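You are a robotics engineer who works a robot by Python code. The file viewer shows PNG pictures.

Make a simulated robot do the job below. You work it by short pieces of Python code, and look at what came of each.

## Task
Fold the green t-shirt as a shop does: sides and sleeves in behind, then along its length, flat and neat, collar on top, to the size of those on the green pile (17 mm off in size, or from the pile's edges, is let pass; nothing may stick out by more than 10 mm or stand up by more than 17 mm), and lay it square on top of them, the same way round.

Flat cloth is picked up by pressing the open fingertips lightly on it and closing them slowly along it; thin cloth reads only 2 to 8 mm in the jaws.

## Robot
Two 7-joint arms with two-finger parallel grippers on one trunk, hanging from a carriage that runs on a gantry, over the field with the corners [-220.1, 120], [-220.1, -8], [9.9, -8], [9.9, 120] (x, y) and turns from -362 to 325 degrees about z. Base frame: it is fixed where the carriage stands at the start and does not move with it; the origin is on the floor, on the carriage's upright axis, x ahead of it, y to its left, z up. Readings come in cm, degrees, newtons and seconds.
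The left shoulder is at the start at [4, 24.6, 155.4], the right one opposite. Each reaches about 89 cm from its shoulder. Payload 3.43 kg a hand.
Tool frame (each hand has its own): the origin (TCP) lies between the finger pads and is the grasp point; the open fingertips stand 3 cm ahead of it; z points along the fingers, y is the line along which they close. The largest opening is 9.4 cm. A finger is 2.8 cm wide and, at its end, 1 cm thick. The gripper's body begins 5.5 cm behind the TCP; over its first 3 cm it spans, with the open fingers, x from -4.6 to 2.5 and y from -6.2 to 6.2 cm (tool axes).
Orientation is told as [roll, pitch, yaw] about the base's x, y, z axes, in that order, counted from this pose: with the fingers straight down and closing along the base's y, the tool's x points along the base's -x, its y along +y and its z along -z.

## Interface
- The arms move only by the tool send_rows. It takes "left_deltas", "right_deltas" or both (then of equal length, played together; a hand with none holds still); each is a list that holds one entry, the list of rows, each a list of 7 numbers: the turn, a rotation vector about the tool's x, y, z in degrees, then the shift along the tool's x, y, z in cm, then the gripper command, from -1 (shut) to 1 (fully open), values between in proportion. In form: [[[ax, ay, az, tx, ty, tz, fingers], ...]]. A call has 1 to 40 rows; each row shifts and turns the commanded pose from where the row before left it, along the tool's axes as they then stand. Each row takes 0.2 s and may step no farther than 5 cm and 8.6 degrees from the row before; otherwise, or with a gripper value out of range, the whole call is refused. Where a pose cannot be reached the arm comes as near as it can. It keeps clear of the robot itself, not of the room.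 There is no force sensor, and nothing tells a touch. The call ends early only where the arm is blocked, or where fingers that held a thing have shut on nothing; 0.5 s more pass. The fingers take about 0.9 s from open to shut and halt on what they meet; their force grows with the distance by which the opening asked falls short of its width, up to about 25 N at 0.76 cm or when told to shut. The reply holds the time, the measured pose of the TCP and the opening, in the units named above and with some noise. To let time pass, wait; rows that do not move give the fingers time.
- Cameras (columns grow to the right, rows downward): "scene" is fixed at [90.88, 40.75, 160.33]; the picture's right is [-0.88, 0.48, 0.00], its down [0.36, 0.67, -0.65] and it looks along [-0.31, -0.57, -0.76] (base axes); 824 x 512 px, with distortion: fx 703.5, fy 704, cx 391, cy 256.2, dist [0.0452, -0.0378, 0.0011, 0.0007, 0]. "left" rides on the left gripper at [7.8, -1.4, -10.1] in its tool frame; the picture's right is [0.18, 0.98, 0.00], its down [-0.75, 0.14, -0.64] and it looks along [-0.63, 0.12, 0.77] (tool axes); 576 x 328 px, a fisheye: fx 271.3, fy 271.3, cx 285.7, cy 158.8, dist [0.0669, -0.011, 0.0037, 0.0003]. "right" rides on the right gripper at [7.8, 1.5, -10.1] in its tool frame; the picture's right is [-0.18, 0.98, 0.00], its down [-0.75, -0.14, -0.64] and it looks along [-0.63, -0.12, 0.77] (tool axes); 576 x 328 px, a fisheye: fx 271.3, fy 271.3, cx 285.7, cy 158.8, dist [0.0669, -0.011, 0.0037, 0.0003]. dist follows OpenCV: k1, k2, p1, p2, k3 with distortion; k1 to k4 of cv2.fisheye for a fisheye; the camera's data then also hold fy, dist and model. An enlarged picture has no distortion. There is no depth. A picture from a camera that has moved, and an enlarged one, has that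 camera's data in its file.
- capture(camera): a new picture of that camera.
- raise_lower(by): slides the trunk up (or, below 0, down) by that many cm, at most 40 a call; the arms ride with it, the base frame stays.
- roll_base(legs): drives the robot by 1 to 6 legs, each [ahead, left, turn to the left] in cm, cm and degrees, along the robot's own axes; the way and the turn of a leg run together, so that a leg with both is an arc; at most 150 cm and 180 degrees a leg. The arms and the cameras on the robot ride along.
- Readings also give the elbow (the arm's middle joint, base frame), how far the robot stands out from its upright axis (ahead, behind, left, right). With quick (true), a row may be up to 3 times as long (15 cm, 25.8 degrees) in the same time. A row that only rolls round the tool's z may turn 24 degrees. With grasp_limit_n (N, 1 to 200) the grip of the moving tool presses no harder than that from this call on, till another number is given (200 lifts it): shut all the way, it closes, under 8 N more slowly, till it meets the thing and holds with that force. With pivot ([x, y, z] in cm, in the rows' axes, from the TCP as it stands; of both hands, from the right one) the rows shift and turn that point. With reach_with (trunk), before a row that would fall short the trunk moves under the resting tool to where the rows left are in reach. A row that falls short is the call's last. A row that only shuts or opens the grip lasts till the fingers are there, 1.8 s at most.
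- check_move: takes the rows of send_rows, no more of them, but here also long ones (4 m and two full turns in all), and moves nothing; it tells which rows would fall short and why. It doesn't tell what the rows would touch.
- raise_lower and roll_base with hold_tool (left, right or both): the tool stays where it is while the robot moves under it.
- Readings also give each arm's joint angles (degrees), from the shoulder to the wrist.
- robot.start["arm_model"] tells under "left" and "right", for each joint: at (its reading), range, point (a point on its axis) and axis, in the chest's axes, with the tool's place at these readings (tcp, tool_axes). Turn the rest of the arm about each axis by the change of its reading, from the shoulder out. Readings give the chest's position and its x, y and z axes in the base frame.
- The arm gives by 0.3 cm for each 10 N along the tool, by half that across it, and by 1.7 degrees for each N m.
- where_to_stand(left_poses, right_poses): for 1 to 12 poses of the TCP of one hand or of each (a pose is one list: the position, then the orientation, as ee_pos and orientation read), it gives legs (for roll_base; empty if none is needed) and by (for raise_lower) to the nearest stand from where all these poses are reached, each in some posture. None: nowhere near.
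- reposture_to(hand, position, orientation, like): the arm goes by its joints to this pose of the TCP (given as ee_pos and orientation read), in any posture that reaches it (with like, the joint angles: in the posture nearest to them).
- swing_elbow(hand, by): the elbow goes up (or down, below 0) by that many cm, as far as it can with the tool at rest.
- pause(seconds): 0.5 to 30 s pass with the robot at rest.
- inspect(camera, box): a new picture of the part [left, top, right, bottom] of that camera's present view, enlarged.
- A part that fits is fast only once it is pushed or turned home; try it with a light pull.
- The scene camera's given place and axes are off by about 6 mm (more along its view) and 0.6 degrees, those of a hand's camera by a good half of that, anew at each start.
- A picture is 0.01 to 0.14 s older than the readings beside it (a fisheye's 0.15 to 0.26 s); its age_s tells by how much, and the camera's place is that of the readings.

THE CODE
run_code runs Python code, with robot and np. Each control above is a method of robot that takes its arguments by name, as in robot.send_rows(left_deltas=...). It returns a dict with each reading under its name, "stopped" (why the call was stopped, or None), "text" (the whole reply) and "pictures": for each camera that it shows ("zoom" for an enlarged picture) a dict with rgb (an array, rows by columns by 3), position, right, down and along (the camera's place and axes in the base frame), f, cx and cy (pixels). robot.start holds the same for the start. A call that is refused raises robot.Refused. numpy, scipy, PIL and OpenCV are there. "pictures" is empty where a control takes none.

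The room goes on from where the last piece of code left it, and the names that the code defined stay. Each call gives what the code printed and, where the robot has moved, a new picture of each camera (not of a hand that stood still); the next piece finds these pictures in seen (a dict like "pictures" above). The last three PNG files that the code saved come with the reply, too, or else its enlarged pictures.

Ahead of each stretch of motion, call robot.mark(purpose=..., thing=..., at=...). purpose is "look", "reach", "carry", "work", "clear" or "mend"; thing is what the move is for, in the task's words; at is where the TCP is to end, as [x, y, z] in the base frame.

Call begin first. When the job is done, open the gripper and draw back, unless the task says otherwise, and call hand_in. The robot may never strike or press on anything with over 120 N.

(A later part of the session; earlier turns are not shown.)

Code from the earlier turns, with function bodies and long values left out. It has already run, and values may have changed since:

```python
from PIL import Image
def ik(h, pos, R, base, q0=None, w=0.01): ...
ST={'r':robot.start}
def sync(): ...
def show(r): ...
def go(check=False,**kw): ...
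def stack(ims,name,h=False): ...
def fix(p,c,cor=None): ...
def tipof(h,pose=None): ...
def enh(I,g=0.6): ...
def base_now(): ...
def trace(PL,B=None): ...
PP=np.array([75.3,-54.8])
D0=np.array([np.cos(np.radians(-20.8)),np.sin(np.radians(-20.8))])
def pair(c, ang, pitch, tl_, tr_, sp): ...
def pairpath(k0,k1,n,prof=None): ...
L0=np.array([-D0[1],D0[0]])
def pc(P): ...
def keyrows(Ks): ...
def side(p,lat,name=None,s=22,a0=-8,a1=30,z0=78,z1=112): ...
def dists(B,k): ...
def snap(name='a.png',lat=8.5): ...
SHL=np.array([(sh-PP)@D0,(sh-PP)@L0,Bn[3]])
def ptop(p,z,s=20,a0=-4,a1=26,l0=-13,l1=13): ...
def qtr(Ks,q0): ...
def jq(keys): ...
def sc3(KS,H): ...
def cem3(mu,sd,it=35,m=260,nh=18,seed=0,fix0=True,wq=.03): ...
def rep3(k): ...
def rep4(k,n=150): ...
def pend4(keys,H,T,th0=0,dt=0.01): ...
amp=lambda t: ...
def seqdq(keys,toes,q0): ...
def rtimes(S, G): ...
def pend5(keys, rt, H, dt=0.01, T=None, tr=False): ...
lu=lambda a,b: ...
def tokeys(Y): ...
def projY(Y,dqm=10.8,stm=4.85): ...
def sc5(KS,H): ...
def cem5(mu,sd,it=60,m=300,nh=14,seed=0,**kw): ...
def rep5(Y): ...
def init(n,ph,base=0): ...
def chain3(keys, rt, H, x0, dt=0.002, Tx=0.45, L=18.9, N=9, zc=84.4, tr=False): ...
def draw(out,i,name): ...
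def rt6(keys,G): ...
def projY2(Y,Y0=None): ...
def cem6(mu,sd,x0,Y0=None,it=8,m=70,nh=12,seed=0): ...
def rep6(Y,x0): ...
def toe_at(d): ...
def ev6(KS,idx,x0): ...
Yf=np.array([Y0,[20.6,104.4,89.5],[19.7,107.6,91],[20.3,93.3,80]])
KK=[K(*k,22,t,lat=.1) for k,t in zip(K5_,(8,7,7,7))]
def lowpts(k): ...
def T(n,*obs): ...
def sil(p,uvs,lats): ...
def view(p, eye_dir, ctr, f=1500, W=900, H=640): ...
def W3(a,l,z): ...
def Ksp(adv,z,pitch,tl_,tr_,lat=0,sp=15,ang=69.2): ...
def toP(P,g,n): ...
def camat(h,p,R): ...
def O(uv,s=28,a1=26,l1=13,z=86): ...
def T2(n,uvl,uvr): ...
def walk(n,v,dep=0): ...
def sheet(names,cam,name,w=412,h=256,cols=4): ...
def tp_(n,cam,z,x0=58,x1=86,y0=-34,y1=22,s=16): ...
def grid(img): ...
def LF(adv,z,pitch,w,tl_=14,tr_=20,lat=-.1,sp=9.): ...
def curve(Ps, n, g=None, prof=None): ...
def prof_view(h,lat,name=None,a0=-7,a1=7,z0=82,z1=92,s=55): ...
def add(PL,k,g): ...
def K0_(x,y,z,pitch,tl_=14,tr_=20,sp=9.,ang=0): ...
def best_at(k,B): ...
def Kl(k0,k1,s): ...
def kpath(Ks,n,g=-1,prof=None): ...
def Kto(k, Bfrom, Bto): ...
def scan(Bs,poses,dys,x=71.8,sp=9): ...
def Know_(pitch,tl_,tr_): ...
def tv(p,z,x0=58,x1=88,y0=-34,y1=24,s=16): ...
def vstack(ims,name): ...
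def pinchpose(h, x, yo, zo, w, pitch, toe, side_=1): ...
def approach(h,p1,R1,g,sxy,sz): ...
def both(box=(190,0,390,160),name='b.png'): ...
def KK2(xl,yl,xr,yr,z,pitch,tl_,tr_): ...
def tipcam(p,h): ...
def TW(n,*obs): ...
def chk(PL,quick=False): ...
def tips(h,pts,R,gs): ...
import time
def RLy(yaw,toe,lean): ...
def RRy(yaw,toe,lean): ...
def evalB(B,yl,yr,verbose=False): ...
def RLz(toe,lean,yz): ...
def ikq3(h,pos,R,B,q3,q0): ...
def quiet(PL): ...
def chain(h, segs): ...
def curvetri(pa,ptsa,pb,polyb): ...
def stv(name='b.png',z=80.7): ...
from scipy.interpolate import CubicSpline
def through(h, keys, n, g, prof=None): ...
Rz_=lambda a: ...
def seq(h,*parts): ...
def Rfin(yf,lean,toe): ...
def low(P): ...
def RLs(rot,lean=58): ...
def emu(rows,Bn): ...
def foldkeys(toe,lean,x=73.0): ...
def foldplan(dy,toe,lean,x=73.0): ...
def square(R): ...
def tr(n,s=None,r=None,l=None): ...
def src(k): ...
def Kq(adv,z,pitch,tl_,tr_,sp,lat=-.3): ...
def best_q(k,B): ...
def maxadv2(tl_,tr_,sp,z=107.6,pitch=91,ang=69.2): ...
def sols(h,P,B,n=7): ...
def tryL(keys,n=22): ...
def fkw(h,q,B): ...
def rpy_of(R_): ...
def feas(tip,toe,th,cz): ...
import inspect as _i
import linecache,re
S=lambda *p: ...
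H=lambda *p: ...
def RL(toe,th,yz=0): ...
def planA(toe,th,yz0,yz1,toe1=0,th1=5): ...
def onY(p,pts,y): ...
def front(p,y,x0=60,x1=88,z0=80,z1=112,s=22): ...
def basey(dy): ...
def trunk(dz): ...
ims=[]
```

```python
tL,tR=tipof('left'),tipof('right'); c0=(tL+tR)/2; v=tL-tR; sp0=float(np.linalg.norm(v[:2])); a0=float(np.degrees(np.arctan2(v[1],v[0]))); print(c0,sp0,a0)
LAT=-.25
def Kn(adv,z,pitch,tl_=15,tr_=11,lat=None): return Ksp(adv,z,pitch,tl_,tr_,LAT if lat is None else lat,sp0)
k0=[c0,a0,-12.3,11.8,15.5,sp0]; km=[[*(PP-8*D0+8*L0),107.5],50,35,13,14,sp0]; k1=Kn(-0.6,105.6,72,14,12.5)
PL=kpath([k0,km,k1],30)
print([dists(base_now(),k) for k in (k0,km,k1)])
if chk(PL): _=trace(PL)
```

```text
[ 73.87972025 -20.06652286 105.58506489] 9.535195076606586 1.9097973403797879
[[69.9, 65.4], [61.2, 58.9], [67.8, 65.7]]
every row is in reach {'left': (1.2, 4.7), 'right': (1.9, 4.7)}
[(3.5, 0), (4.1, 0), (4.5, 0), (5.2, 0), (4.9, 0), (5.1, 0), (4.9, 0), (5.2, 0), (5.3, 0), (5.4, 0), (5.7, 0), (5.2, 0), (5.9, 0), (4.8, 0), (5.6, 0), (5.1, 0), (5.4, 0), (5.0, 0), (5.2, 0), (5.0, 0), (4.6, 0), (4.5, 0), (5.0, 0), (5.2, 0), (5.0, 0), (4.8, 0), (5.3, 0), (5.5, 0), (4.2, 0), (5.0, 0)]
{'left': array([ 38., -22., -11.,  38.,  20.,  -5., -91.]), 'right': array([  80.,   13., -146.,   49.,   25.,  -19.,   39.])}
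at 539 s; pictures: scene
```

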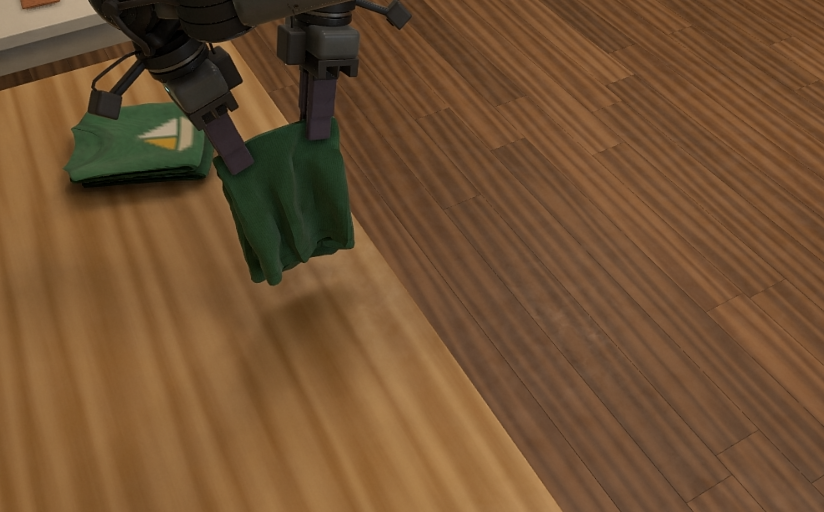

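```python
robot.mark(purpose='carry',thing='green t-shirt onto the green pile',at=[float(v) for v in PL['right'][-1][0].round(1)])
r=go(**PL)
if not r['stopped']:
    r=robot.raise_lower(by=float(110.0-base_now()[3]),hold_tool='both'); show(r); print(r['text'][:200]); sync()
    print([pc(tipof(h))[0].tolist() for h in ('left','right')])
    snap()
```

```text
t 545.5 stopped None chest [9.85, -7.74, 144.2] base [9.6, -7.8, -30.6]
  left [73.93, -48.68, 106.68] [72.7, -4.4, -124.3] w 0.84 q [40.2, -15.0, -32.5, 37.9, 24.4, -12.4, -70.9]
  right [69.96, -58.91, 106.64] [-72.4, -3.6, 81.1] w 0.69 q [73.1, 19.5, -124.2, 50.8, 20.5, -13.0, 19.2]
  err left [-0.08  0.02  0.18]
  err right [-0.16 -0.01  0.13]
t 551.5 stopped None chest [9.85, -7.75, 110.17] base [9.59, -7.8, -30.6]
  left [73.93, -48.67, 106.75] [72.6, -4.4, -124.4] w 0.84 q [55.4, -13.6, -30.6, 71.6, 30.1, -57.1, -86.6]
  right [69.99, -58.92, 106.75] [-72.4, -3.6, 81.0] w 0.69 q [109.5, 34.0, -113.3, 80.4, -14.8, -14.1, 28.0]
time: 551.5
left_ee_pos: [73.93, -48.67, 106.75]
left_orientation: [72.6, -4.4, -124.4]
left_grip_width: 0.84
left_joint angles: [55.4, -13.6, -30.6, 71.6, 30.1, -57.1, -86.6]
left_elbow: [45.4, -11.3
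[[-0.7, 4.5, 105.9], [-0.7, -5.1, 105.8]]
at 552 s; pictures: scene, right, left, a.png, b.png
```

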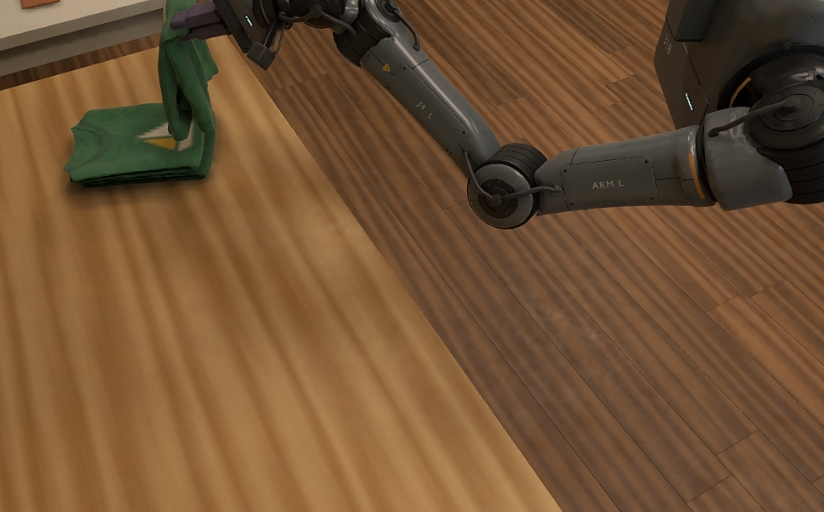

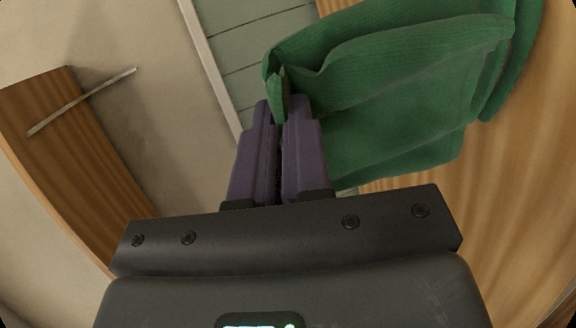

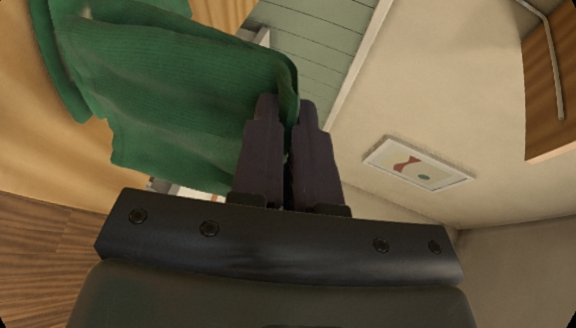

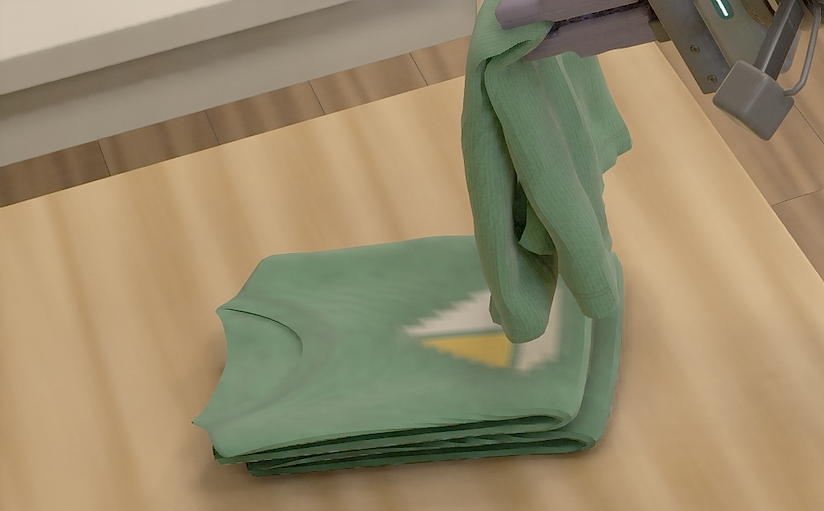

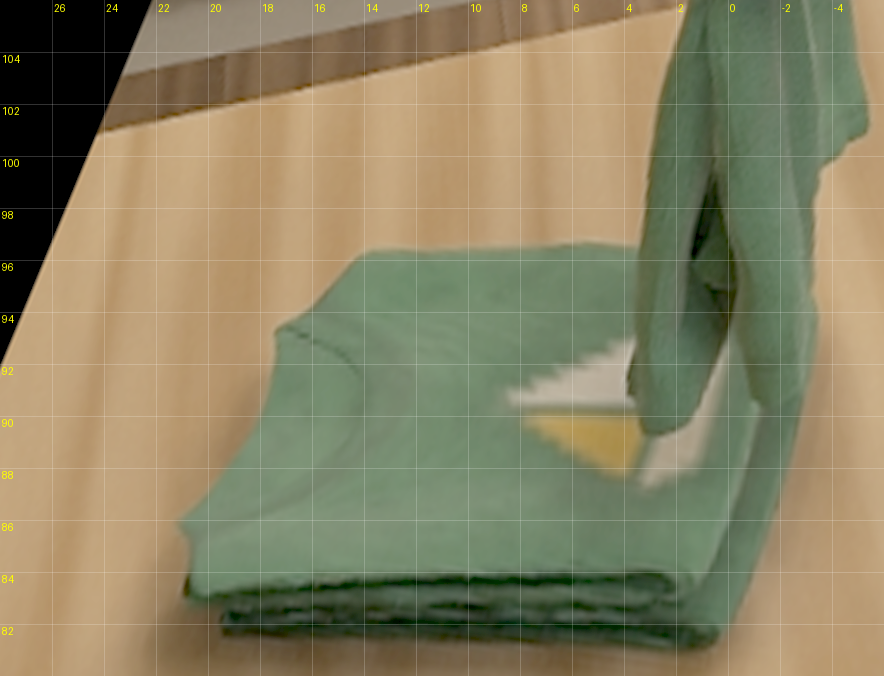

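```python
B=base_now(); print(B)
def maxa(z,pitch,tl_,tr_,lim=70.0,lat=LAT):
    lo,hi=5,16
    for _ in range(14):
        m=(lo+hi)/2
        P=pair(*Kn(m,z,pitch,tl_,tr_,lat)); o=[]
        for h in P:
            sg=1 if h=='left' else -1; t=np.radians(B[2]); Sh=np.array([B[0]+4*np.cos(t)-sg*24.62*np.sin(t),B[1]+4*np.sin(t)+sg*24.62*np.cos(t),B[3]])
            o.append(np.linalg.norm(P[h][0]-19*P[h][1][:,2]-Sh))
        if max(o)<=lim: lo=m
        else: hi=m
    return round(lo,2),np.round(o,2).tolist()
print('old',[dists((9.9,-7.66,-29.8,110.09),k) for k in KK])
for tl_,tr_ in ((14,12.5),(15,11),(16,11),(16,10),(17,10),(15,9)):
    print(tl_,tr_,maxa(107.6,91,tl_,tr_),maxa(93.3,80,tl_,tr_),maxa(107.6,91,tl_,tr_,lat=0.1))
```

```text
(9.85, -7.75, -30.6, 110.17)
old [[69.5, 69.2], [69.9, 69.8], [70.0, 69.8], [70.0, 69.7]]
14 12.5 (12.43, [70.0, 69.38]) (10.74, [70.0, 69.22]) (12.63, [70.0, 69.55])
15 11 (12.54, [70.0, 69.34]) (10.86, [70.0, 69.17]) (12.74, [70.0, 69.51])
16 11 (12.65, [70.0, 69.44]) (10.96, [70.0, 69.27]) (12.84, [70.0, 69.6])
16 10 (12.65, [70.0, 69.34]) (10.96, [70.0, 69.18]) (12.84, [70.0, 69.51])
17 10 (12.74, [70.0, 69.44]) (11.06, [70.0, 69.27]) (12.93, [70.0, 69.6])
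15 9 (12.54, [70.0, 69.15]) (10.86, [70.0, 68.99]) (12.74, [70.0, 69.33])
at 552 s; pictures: none, as the robot has not moved
```

```python
LF_=.35
FKk=[(maxa(z,p,15,11,lim,LF_)[0],z,p) for z,p,lim in ((91.7,76,69.5),(104.4,89.5,69.9),(107.6,91,70.0),(93.3,80,70.0))]; print(FKk)
tL,tR=tipof('left'),tipof('right'); a_now=pc((tL+tR)/2)[0]; print(a_now)
wp2=np.array([[a_now[0],a_now[2],72.5],[-0.3,103.6,72],[-0.3,101.1,72],[2.0,97.5,72],[6.4,94,74],list(FKk[0])])
t2=np.array([0,2,3.4,5.2,7,10]); cs=CubicSpline(t2,wp2,bc_type='natural'); KLp=cs(np.arange(11)); print(KLp.round(1).T)
ss=np.linspace(0,1,11); KLk=[Kn(*k,14+min(1,2*s),12.5-1.5*min(1,2*s),lat=LAT+(LF_-LAT)*min(1,3.5*s)) for k,s in zip(KLp,ss)]
PL=keyrows(KLk[1:])
if chk(PL):
    r=go(**PL); snap()
```

```text
[(10.27, 91.7, 76), (12.58, 104.4, 89.5), (12.87, 107.6, 91), (11.2, 93.3, 80)]
[ -0.7  -0.3 105.9]
[[ -0.7  -0.4  -0.3  -0.4   0.1   1.6   3.9   6.4   8.2   9.4  10.3]
 [105.9 104.9 103.6 101.9  99.9  97.9  95.8  94.   92.8  92.1  91.7]
 [ 72.5  72.2  72.   72.   71.9  71.9  72.7  74.   74.9  75.6  76. ]]
every row is in reach {'left': (3.2, 1.3), 'right': (3.2, 1.3)}
t 554.8 stopped None chest [9.86, -7.74, 110.06] base [9.6, -7.8, -30.6]
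  left [84.39, -52.02, 92.35] [76.6, -4.0, -125.4] w 0.84 q [65.4, -16.1, -23.4, 24.5, 14.6, -17.6, -71.2]
  right [80.51, -62.02, 92.31] [-76.2, -2.7, 80.0] w 0.69 q [85.4, 9.4, -114.4, 32.6, 3.2, -1.0, 21.9]
  err left [ 0.02 -0.08 -0.05]
  err right [ 0.05  0.08 -0.1 ]
at 555 s; pictures: scene, right, left, a.png, b.png
```

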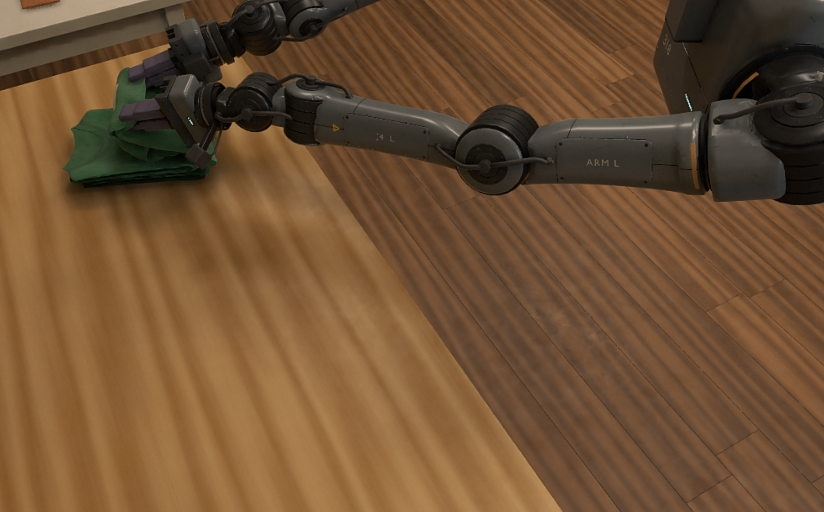

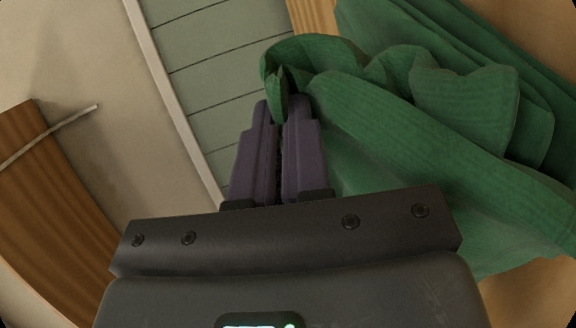

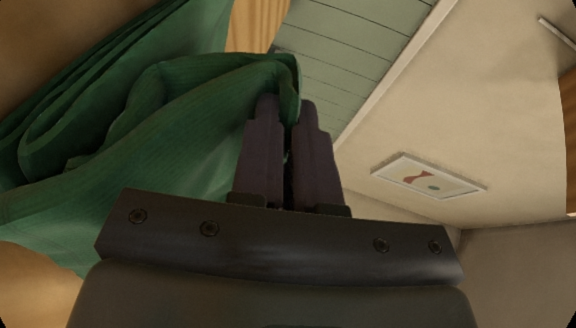

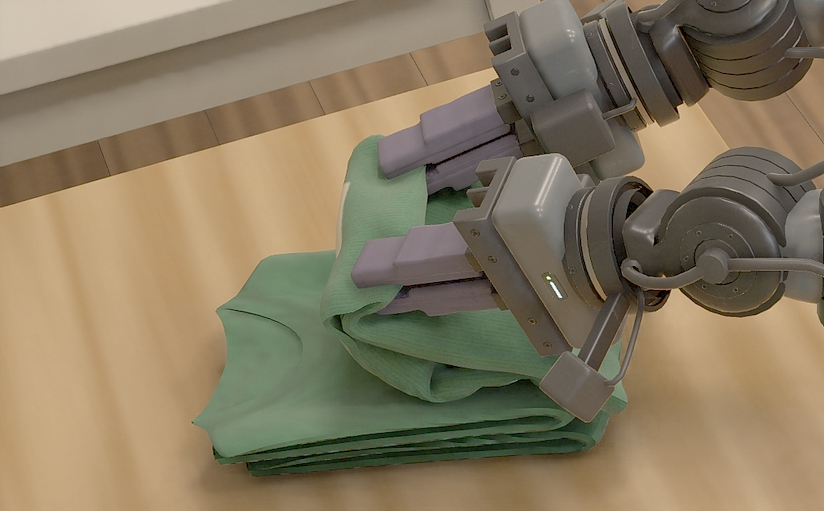

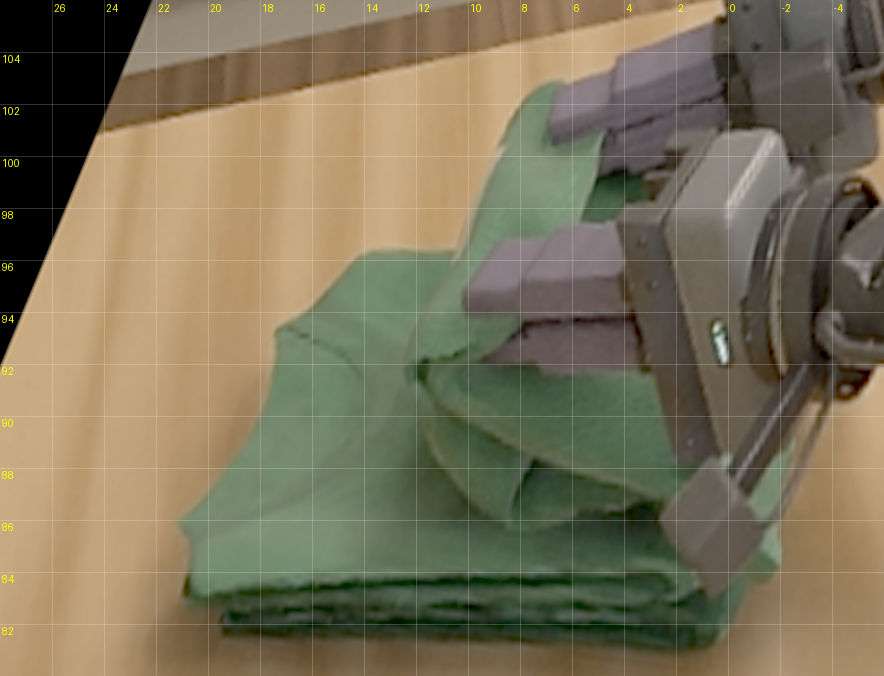

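```python
zr2=fix(robot.inspect(camera='right',box=[300,0,576,276])['pictures']['zoom'],'right'); zl=fix(robot.inspect(camera='left',box=[0,0,276,276])['pictures']['zoom'],'left')
pr_=fix(robot.capture(camera='right')['pictures']['right'],'right'); pl=fix(robot.capture(camera='left')['pictures']['left'],'left')
stack([side(pr_,-7.3,s=28,a0=-6,a1=16,z0=79,z1=95),side(pl,7.6,s=28,a0=-6,a1=16,z0=79,z1=95)],'a.png',True)
enh(Image.fromarray(np.hstack([zr2['rgb'],zl['rgb']])),.45).resize((1728,864),Image.BICUBIC).save('b.png')
print(pc(pr_['position']),pc(pl['position']))
```

```text
[[ -1.5 -14.8  93.1]] [[-0.4 16.  93.1]]
at 555 s; pictures: a.png, b.png
```

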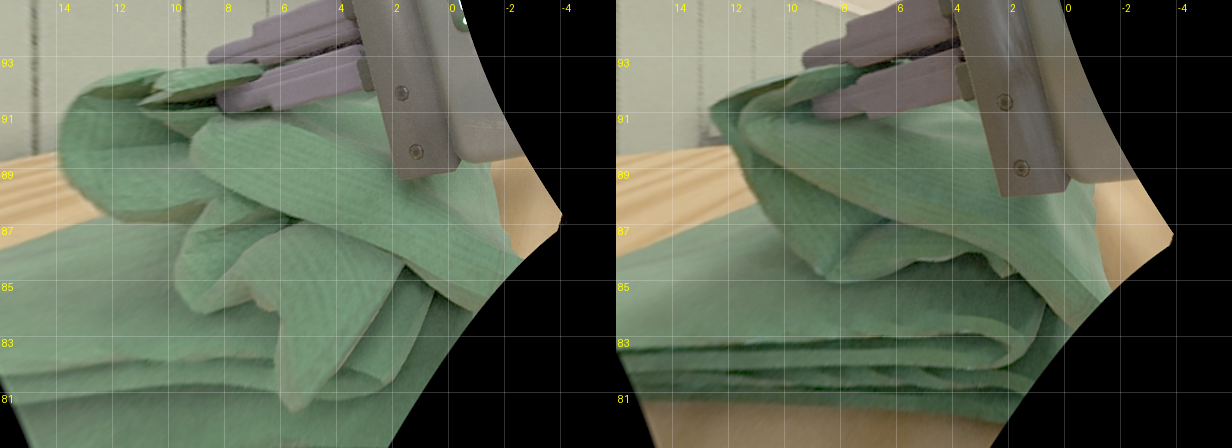

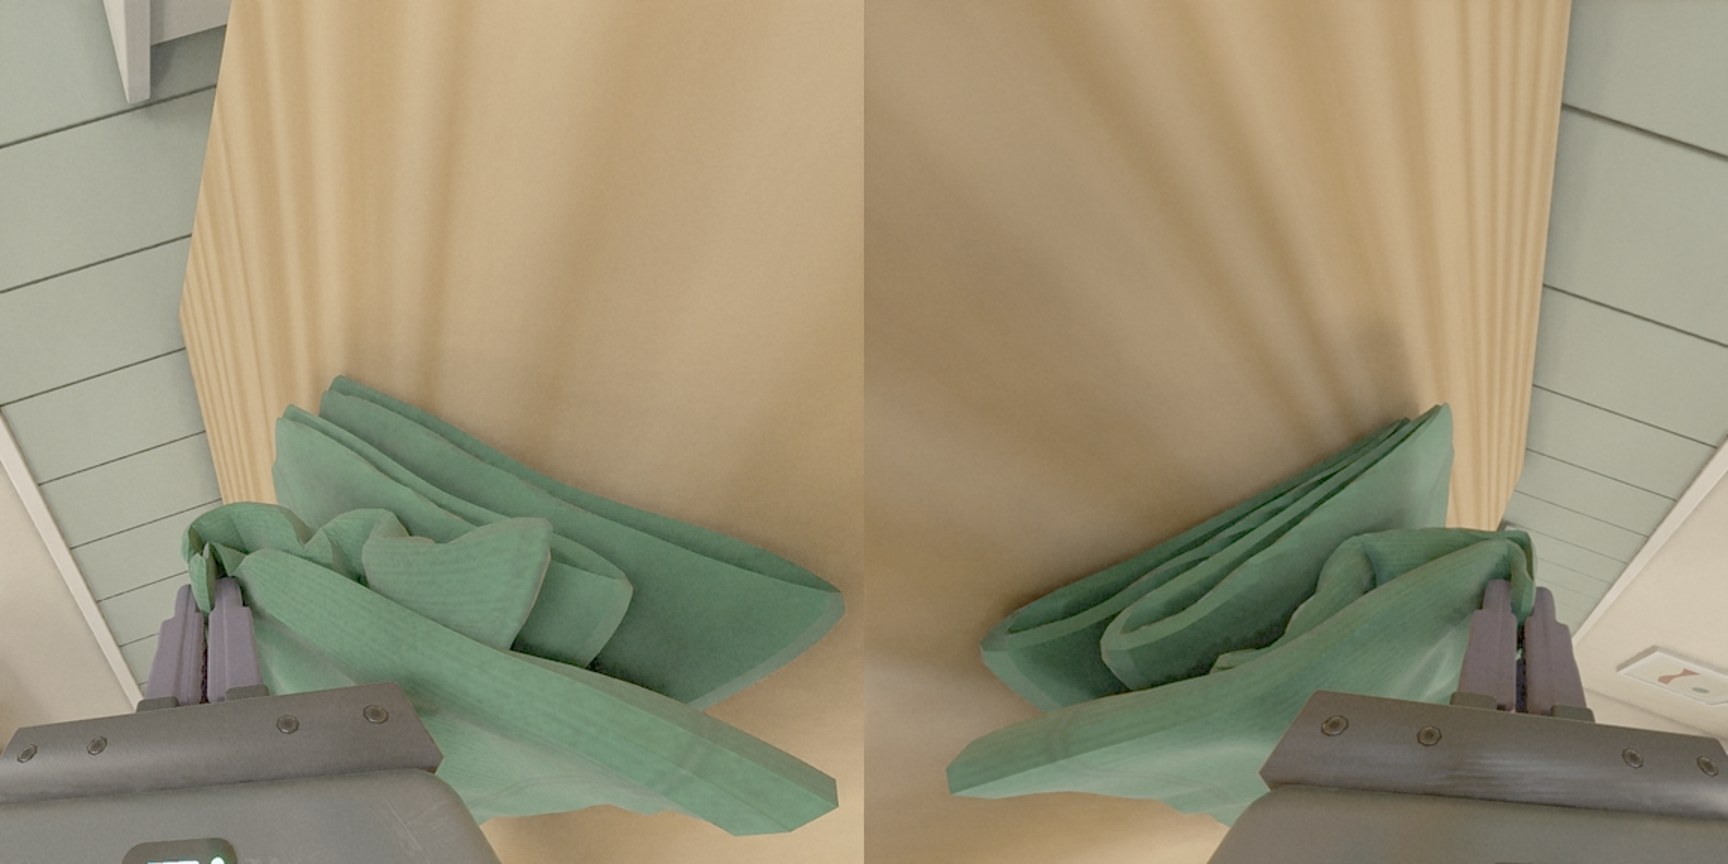

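```python
t_=time.time()
for x0 in (-1,.5,2.5,4,5.5): print('x0',x0); rep6(Yf,x0)
print(time.time()-t_)
```

```text
x0 -1
[[ 26.1  20.6  19.7  20.3]
 [ 11.1  13.4  13.7  12. ]
 [ 91.7 104.4 107.6  93.3]
 [ 76.   89.5  91.   80. ]] dq [[10.  3.  9.]] 
 tip [20.8 22.  23.3 24.3 24.7] curl [0. 0.] pk [23.4 24.9 26.7]
x0 0.5
[[ 26.1  20.6  19.7  20.3]
 [ 11.1  13.4  13.7  12. ]
 [ 91.7 104.4 107.6  93.3]
 [ 76.   89.5  91.   80. ]] dq [[10.  3.  9.]] 
 tip [20.8 22.2 23.5 24.4 24.9] curl [0. 0.] pk [23.4 24.9 26.5]
x0 2.5
[[ 26.1  20.6  19.7  20.3]
 [ 11.1  13.4  13.7  12. ]
 [ 91.7 104.4 107.6  93.3]
 [ 76.   89.5  91.   80. ]] dq [[10.  3.  9.]] 
 tip [17.  20.9 23.4 24.5 25.1] curl [0.  2.1] pk [21.2 24.4 25.9]
x0 4
[[ 26.1  20.6  19.7  20.3]
 [ 11.1  13.4  13.7  12. ]
 [ 91.7 104.4 107.6  93.3]
 [ 76.   89.5  91.   80. ]] dq [[10.  3.  9.]] 
 tip [15.9 17.2 22.8 24.6 25.5] curl [0.  4.2] pk [18.3 23.5 25.5]
x0 5.5
[[ 26.1  20.6  19.7  20.3]
 [ 11.1  13.4  13.7  12. ]
 [ 91.7 104.4 107.6  93.3]
 [ 76.   89.5  91.   80. ]] dq [[10.  3.  9.]] 
 tip [12.1 15.7 18.2 23.7 24.6] curl [2.1 4.2] pk [16.4 19.6 24.4]
3.1537647247314453
at 555 s; pictures: none, as the robot has not moved
```

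```python
t_=time.time()
b4=cem6(Yf,np.array([1.2,1.0,2.])*np.ones((4,1)),2.3,Yf[0],it=7,m=63,nh=18,seed=1); print(b4[0],time.time()-t_)
for x0 in (.5,2.5,4): rep6(b4[1],x0)
```

```text
22.831488870373988 16.344388484954834
[[ 26.1  19.5  19.6  19.6]
 [ 11.1  13.4  13.7  12.1]
 [ 91.7 103.9 108.3  93.5]
 [ 76.   89.9  90.9  78.4]] dq [[11.  3.  8.]] 
 tip [21.2 22.1 23.4 24.5 24.8] curl [0. 0.] pk [23.5 25.2 26.9]
[[ 26.1  19.5  19.6  19.6]
 [ 11.1  13.4  13.7  12.1]
 [ 91.7 103.9 108.3  93.5]
 [ 76.   89.9  90.9  78.4]] dq [[11.  3.  8.]] 
 tip [17.5 21.6 23.4 24.6 25.1] curl [0. 0.] pk [22.4 24.6 26.3]
[[ 26.1  19.5  19.6  19.6]
 [ 11.1  13.4  13.7  12.1]
 [ 91.7 103.9 108.3  93.5]
 [ 76.   89.9  90.9  78.4]] dq [[11.  3.  8.]] 
 tip [16.3 17.7 23.  24.8 25.3] curl [0.  4.2] pk [19.3 24.1 25.9]
at 555 s; pictures: none, as the robot has not moved
```

```python
B=base_now(); q0={h:ST['r'][h+'_joint angles'] for h in ('left','right')}
KN=[Kn(*k,15,11,lat=LF_) for k in FKk]; print([dists(B,k) for k in KN])
Q=qtr(KN,q0); print(Q.round(0)); print(np.diff(Q,axis=0).round(0))
Bs=B; B=(9.9,-7.66,-29.8,110.09); Q=qtr(KK,q0); print(Q.round(0)); print(np.diff(Q,axis=0).round(0)); B=Bs
PLf=keyrows(KN[1:]); print(chk(PLf,quick=True))
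```

```text
[[69.5, 68.9], [69.9, 69.5], [70.0, 69.6], [70.0, 69.4]]
[[  65.  -16.  -24.   25.   15.  -18.  -71.   86.   10. -114.   33.    3.   -1.   22.]
 [  78.  -13.  -51.   19.   14.  -16.  -45.   90.    7. -113.   26.   10.   -0.   20.]
 [  83.  -10.  -68.   19.   10.  -20.  -26.   91.    6. -112.   25.    9.    0.   20.]
 [  74.  -10.  -67.   19.    9.  -21.  -25.   84.    7. -114.   27.    7.    0.   21.]]
[[ 13.   3. -27.  -6.  -1.   2.  26.   4.  -3.   1.  -7.   7.   1.  -2.]
 [  5.   3. -17.   0.  -4.  -4.  19.   1.  -1.   1.  -1.  -1.   0.   0.]
 [ -9.   0.   1.   0.  -1.  -1.   1.  -7.   1.  -2.   2.  -2.   0.   1.]]
[[  65.  -12.  -21.   27.    3.  -16.  -70.   85.   10. -114.   30.    2.   -2.   22.]
 [  75.  -13.  -23.   21.    5.   -7.  -72.   89.    6. -113.   23.    9.   -2.   21.]
 [  78.  -13.  -22.   20.    5.   -7.  -72.   91.    6. -113.   22.    8.   -1.   21.]
 [  68.  -13.  -21.   21.    4.   -9.  -71.   84.    7. -114.   25.    6.   -2.   22.]]
[[ 10.  -1.  -2.  -6.   2.   9.  -2.   4.  -4.   1.  -7.   7.   0.  -1.]
 [  3.   0.   1.  -1.   0.   0.   0.   2.   0.   0.  -1.  -1.   1.   0.]
 [-10.   0.   1.   1.  -1.  -2.   1.  -7.   1.  -1.   3.  -2.  -1.   1.]]
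every row is in reach {'left': (13.8, 13.5), 'right': (13.8, 13.5)}
True
at 555 s; pictures: scene
```

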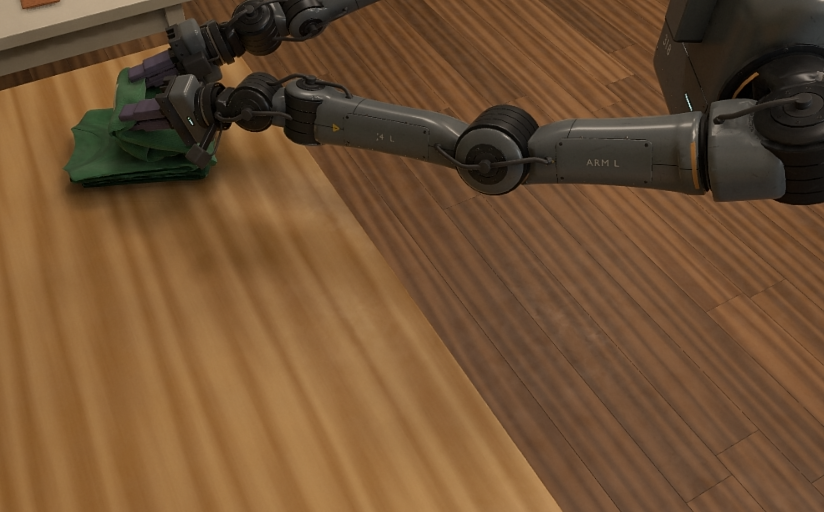

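```python
def fitq4(z,p,a0,q4t,tl_=15.5,tr_=10.5):
    for a in np.arange(a0,a0-1,-.03):
        P=pair(*Kn(a,z,p,tl_,tr_,lat=LF_)); s=ik('left',P['left'][0],P['left'][1],B,q0=q0['left'])
        if s[0][3]>=q4t and abs(s[0][2]-q0['left'][2])<5: return round(a,2)
FK2=[(fitq4(z,p,a+.1,q),z,p) for (a,z,p),q in zip([(12.58,104.3,89.5),(12.87,107.8,91),(11.2,93.3,80)],(20,20,20))]; print(FK2)
KN=[KN[0]]+[Kn(*k,15.5,10.5,lat=LF_) for k in FK2]
Q=qtr(KN,q0); print(Q.round(0)); print(np.diff(Q,axis=0).round(0))
PLf=keyrows(KN[1:]); ok=chk(PLf,quick=True) and np.abs(np.diff(Q,axis=0)).max()<13
if ok:
    robot.mark(purpose='carry',thing='green t-shirt onto the green pile',at=[float(v) for v in PLf['right'][-1][0].round(1)])
    r=go(**PLf,quick=True); snap()
```

```text
[(np.float64(12.5), 104.3, 89.5), (np.float64(12.7), 107.8, 91), (np.float64(11.03), 93.3, 80)]
[[  65.  -16.  -24.   25.   15.  -18.  -71.   86.   10. -114.   33.    3.   -1.   22.]
 [  75.  -16.  -26.   20.   16.  -10.  -71.   90.    7. -113.   28.   10.   -2.   20.]
 [  77.  -16.  -26.   20.   15.  -11.  -71.   92.    7. -112.   28.    9.   -1.   20.]
 [  68.  -16.  -25.   20.   15.  -13.  -70.   85.    8. -114.   30.    7.   -2.   21.]]
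[[10.  0. -2. -5.  1.  8.  0.  4. -3.  1. -5.  7. -1. -2.]
 [ 2.  0.  0.  0. -1. -1.  0.  2.  0.  1.  0. -1.  1.  0.]
 [-9.  0.  1.  0.  0. -2.  1. -7.  1. -2.  2. -2. -1.  1.]]
every row is in reach {'left': (14.0, 13.5), 'right': (14.0, 13.5)}
t 557.2 stopped None chest [9.88, -7.77, 110.04] base [9.6, -7.8, -30.6]
  left [85.16, -52.28, 93.89] [80.4, -2.9, -126.0] w 0.84 q [68.6, -16.4, -25.5, 18.9, 14.7, -12.3, -68.8]
  right [81.26, -62.34, 93.78] [-80.4, -2.0, 79.4] w 0.69 q [84.3, 7.4, -114.2, 28.4, 6.9, -1.3, 21.3]
  err left [ 0.11 -0.11  0.09]
  err right [ 0.13 -0.01 -0.03]
at 557 s; pictures: scene, right, left, a.png, b.png
```

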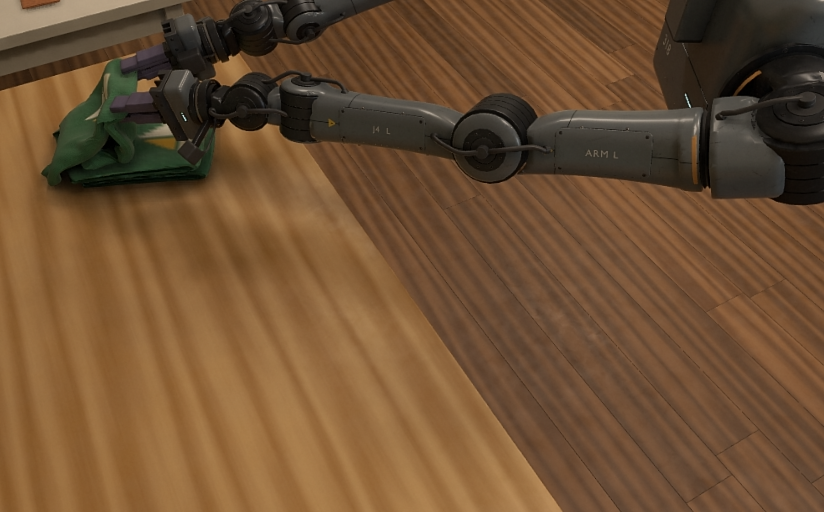

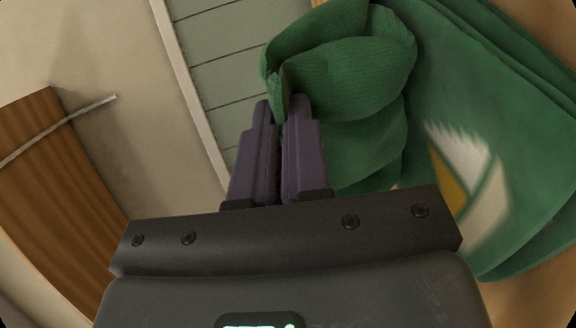

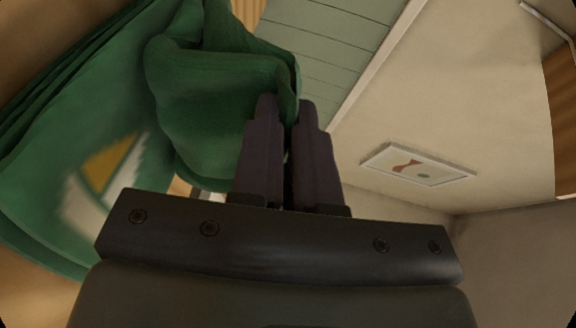

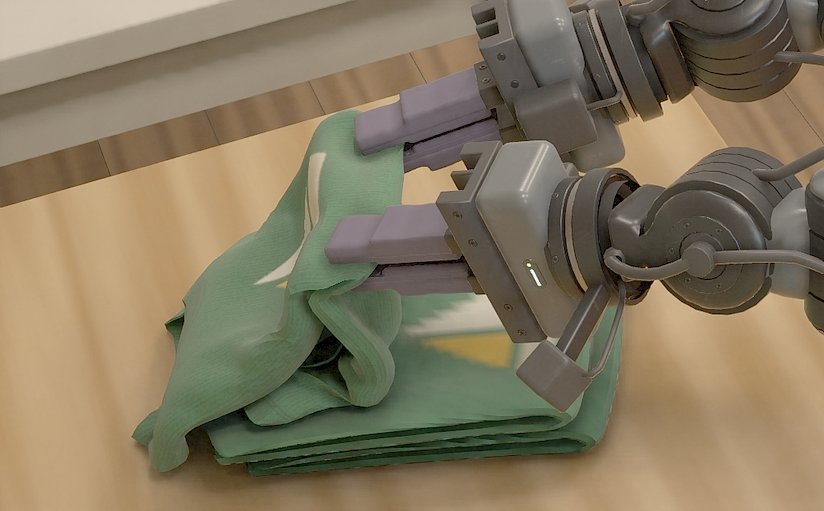

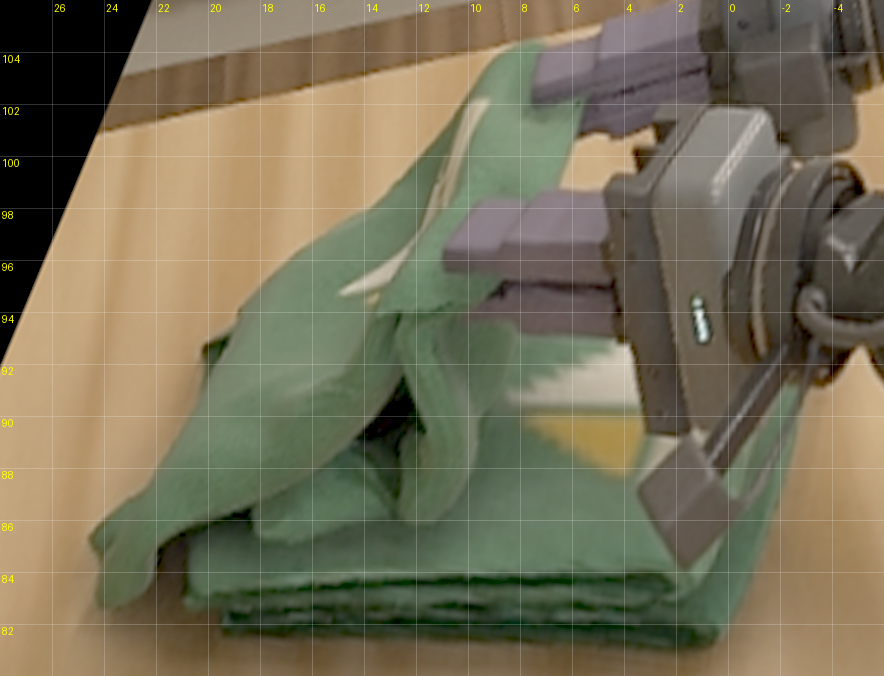

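```python
zr2=fix(robot.inspect(camera='right',box=[240,0,450,210])['pictures']['zoom'],'right'); zl=fix(robot.inspect(camera='left',box=[120,0,330,210])['pictures']['zoom'],'left')
enh(Image.fromarray(np.hstack([zr2['rgb'],zl['rgb']])),.42).resize((1728,864),Image.BICUBIC).save('b.png')
zs3=fix(robot.inspect(camera='scene',box=[30,80,170,200])['pictures']['zoom'],'scene'); enh(Image.fromarray(zs3['rgb']),0.4).resize((1236,767),Image.BICUBIC).save('c.png')
pr_=fix(robot.capture(camera='right')['pictures']['right'],'right'); pl=fix(robot.capture(camera='left')['pictures']['left'],'left')
stack([side(pr_,-7.5,s=30,a0=4,a1=28,z0=79,z1=96),side(pl,7.8,s=30,a0=4,a1=28,z0=79,z1=96)],'a.png',True)
```

```text
at 557 s; pictures: b.png, c.png, a.png
```

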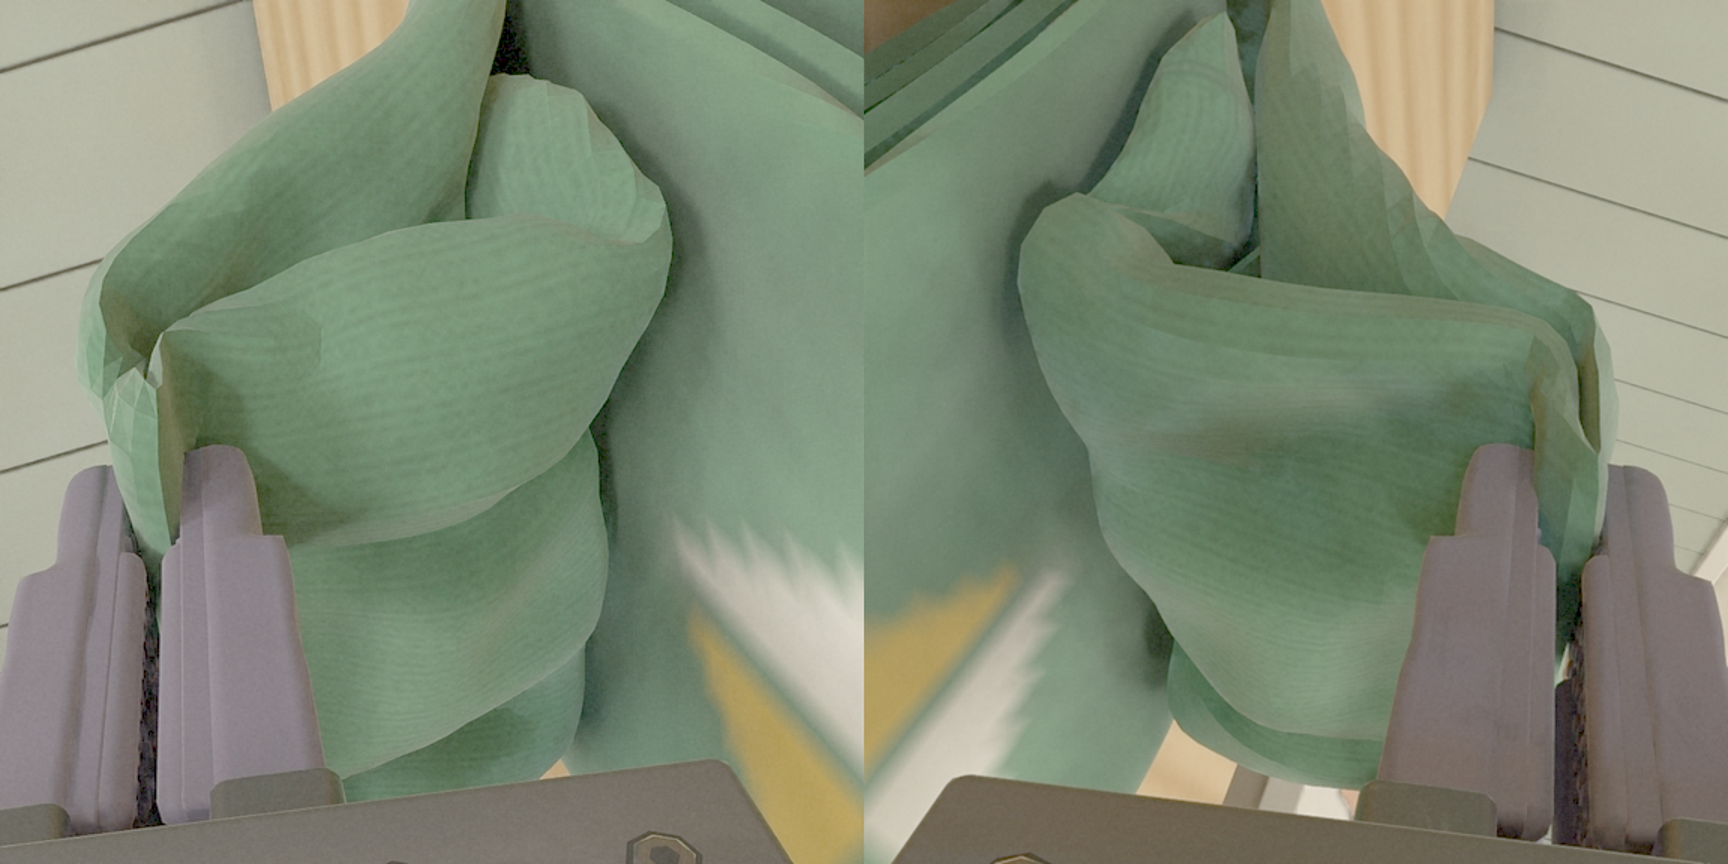

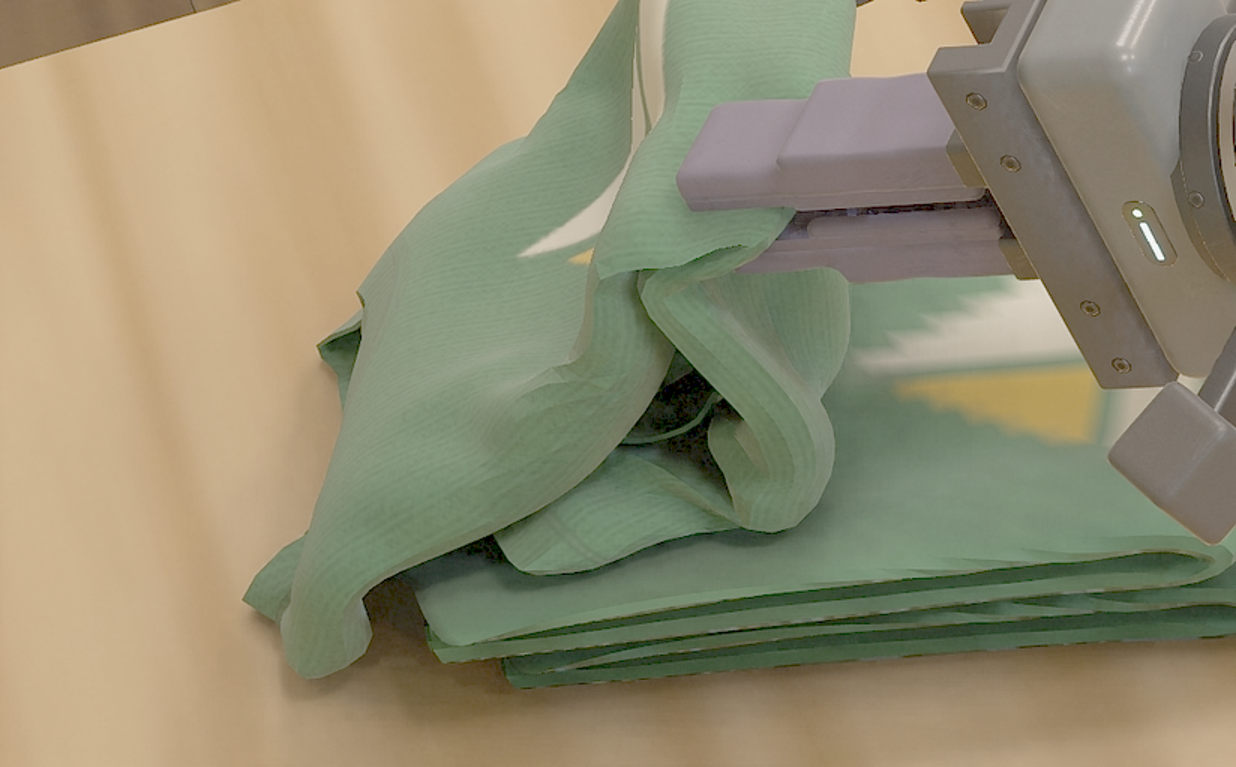

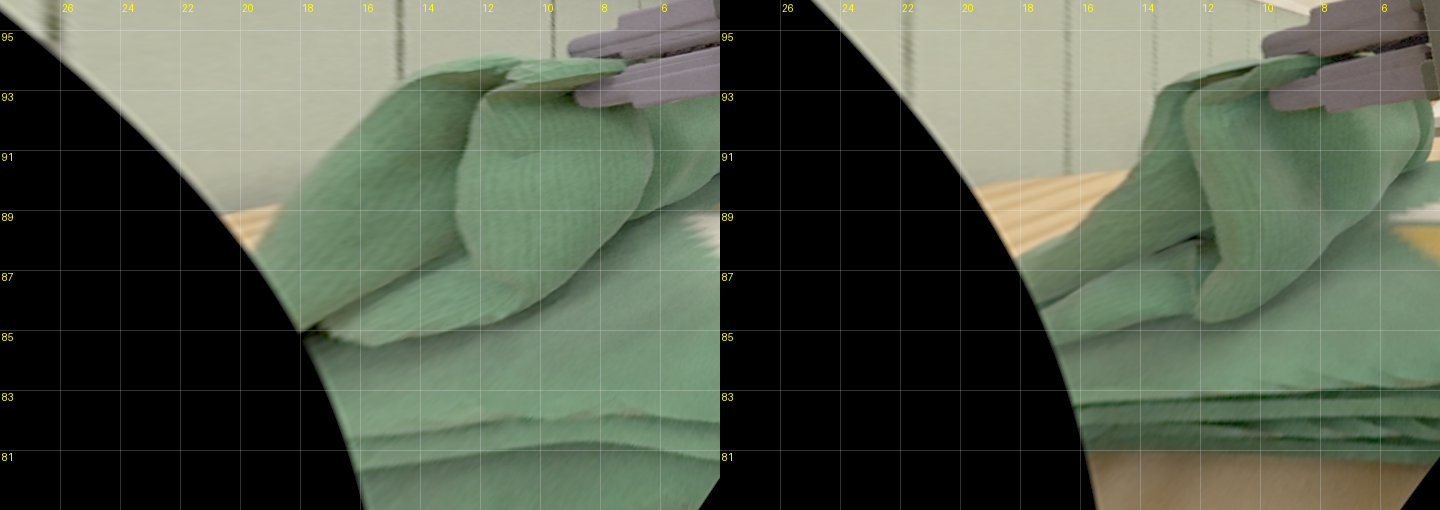

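```python
Ka=KN[-1]; Kb=Kn(4.3,87.7,70,12.5,13.5,lat=0.0)
PL=pairpath(Ka,Kb,10); print(lowpts(Kb),lowpts(Kn(1.5,85.5,66,12,15)))
if chk(PL):
    r=go(**PL); snap()
    p=fix(robot.inspect(camera='scene',box=[30,70,250,210])['pictures']['zoom'],'scene'); ptop(p,85.7,s=24).save('c.png')
```

```text
[[-5.1, 9.0, 84.5], [-5.0, -9.2, 84.5]] [[-8.1, 8.7, 83.0], [-7.9, -9.6, 82.9]]
every row is in reach {'left': (1.1, 1.3), 'right': (1.1, 1.3)}
t 560.6 stopped None chest [9.85, -7.74, 110.04] base [9.6, -7.8, -30.6]
  left [78.68, -50.37, 88.65] [70.6, -4.3, -122.4] w 0.84 q [50.9, -14.0, -29.5, 48.5, 22.6, -33.7, -75.0]
  right [74.82, -60.34, 88.57] [-70.5, -4.9, 82.0] w 0.69 q [89.6, 22.1, -118.0, 57.4, 1.9, -8.1, 23.7]
  err left [ 0.01 -0.08 -0.05]
  err right [ 0.    0.13 -0.13]
at 561 s; pictures: scene, right, left, a.png, b.png, c.png
```

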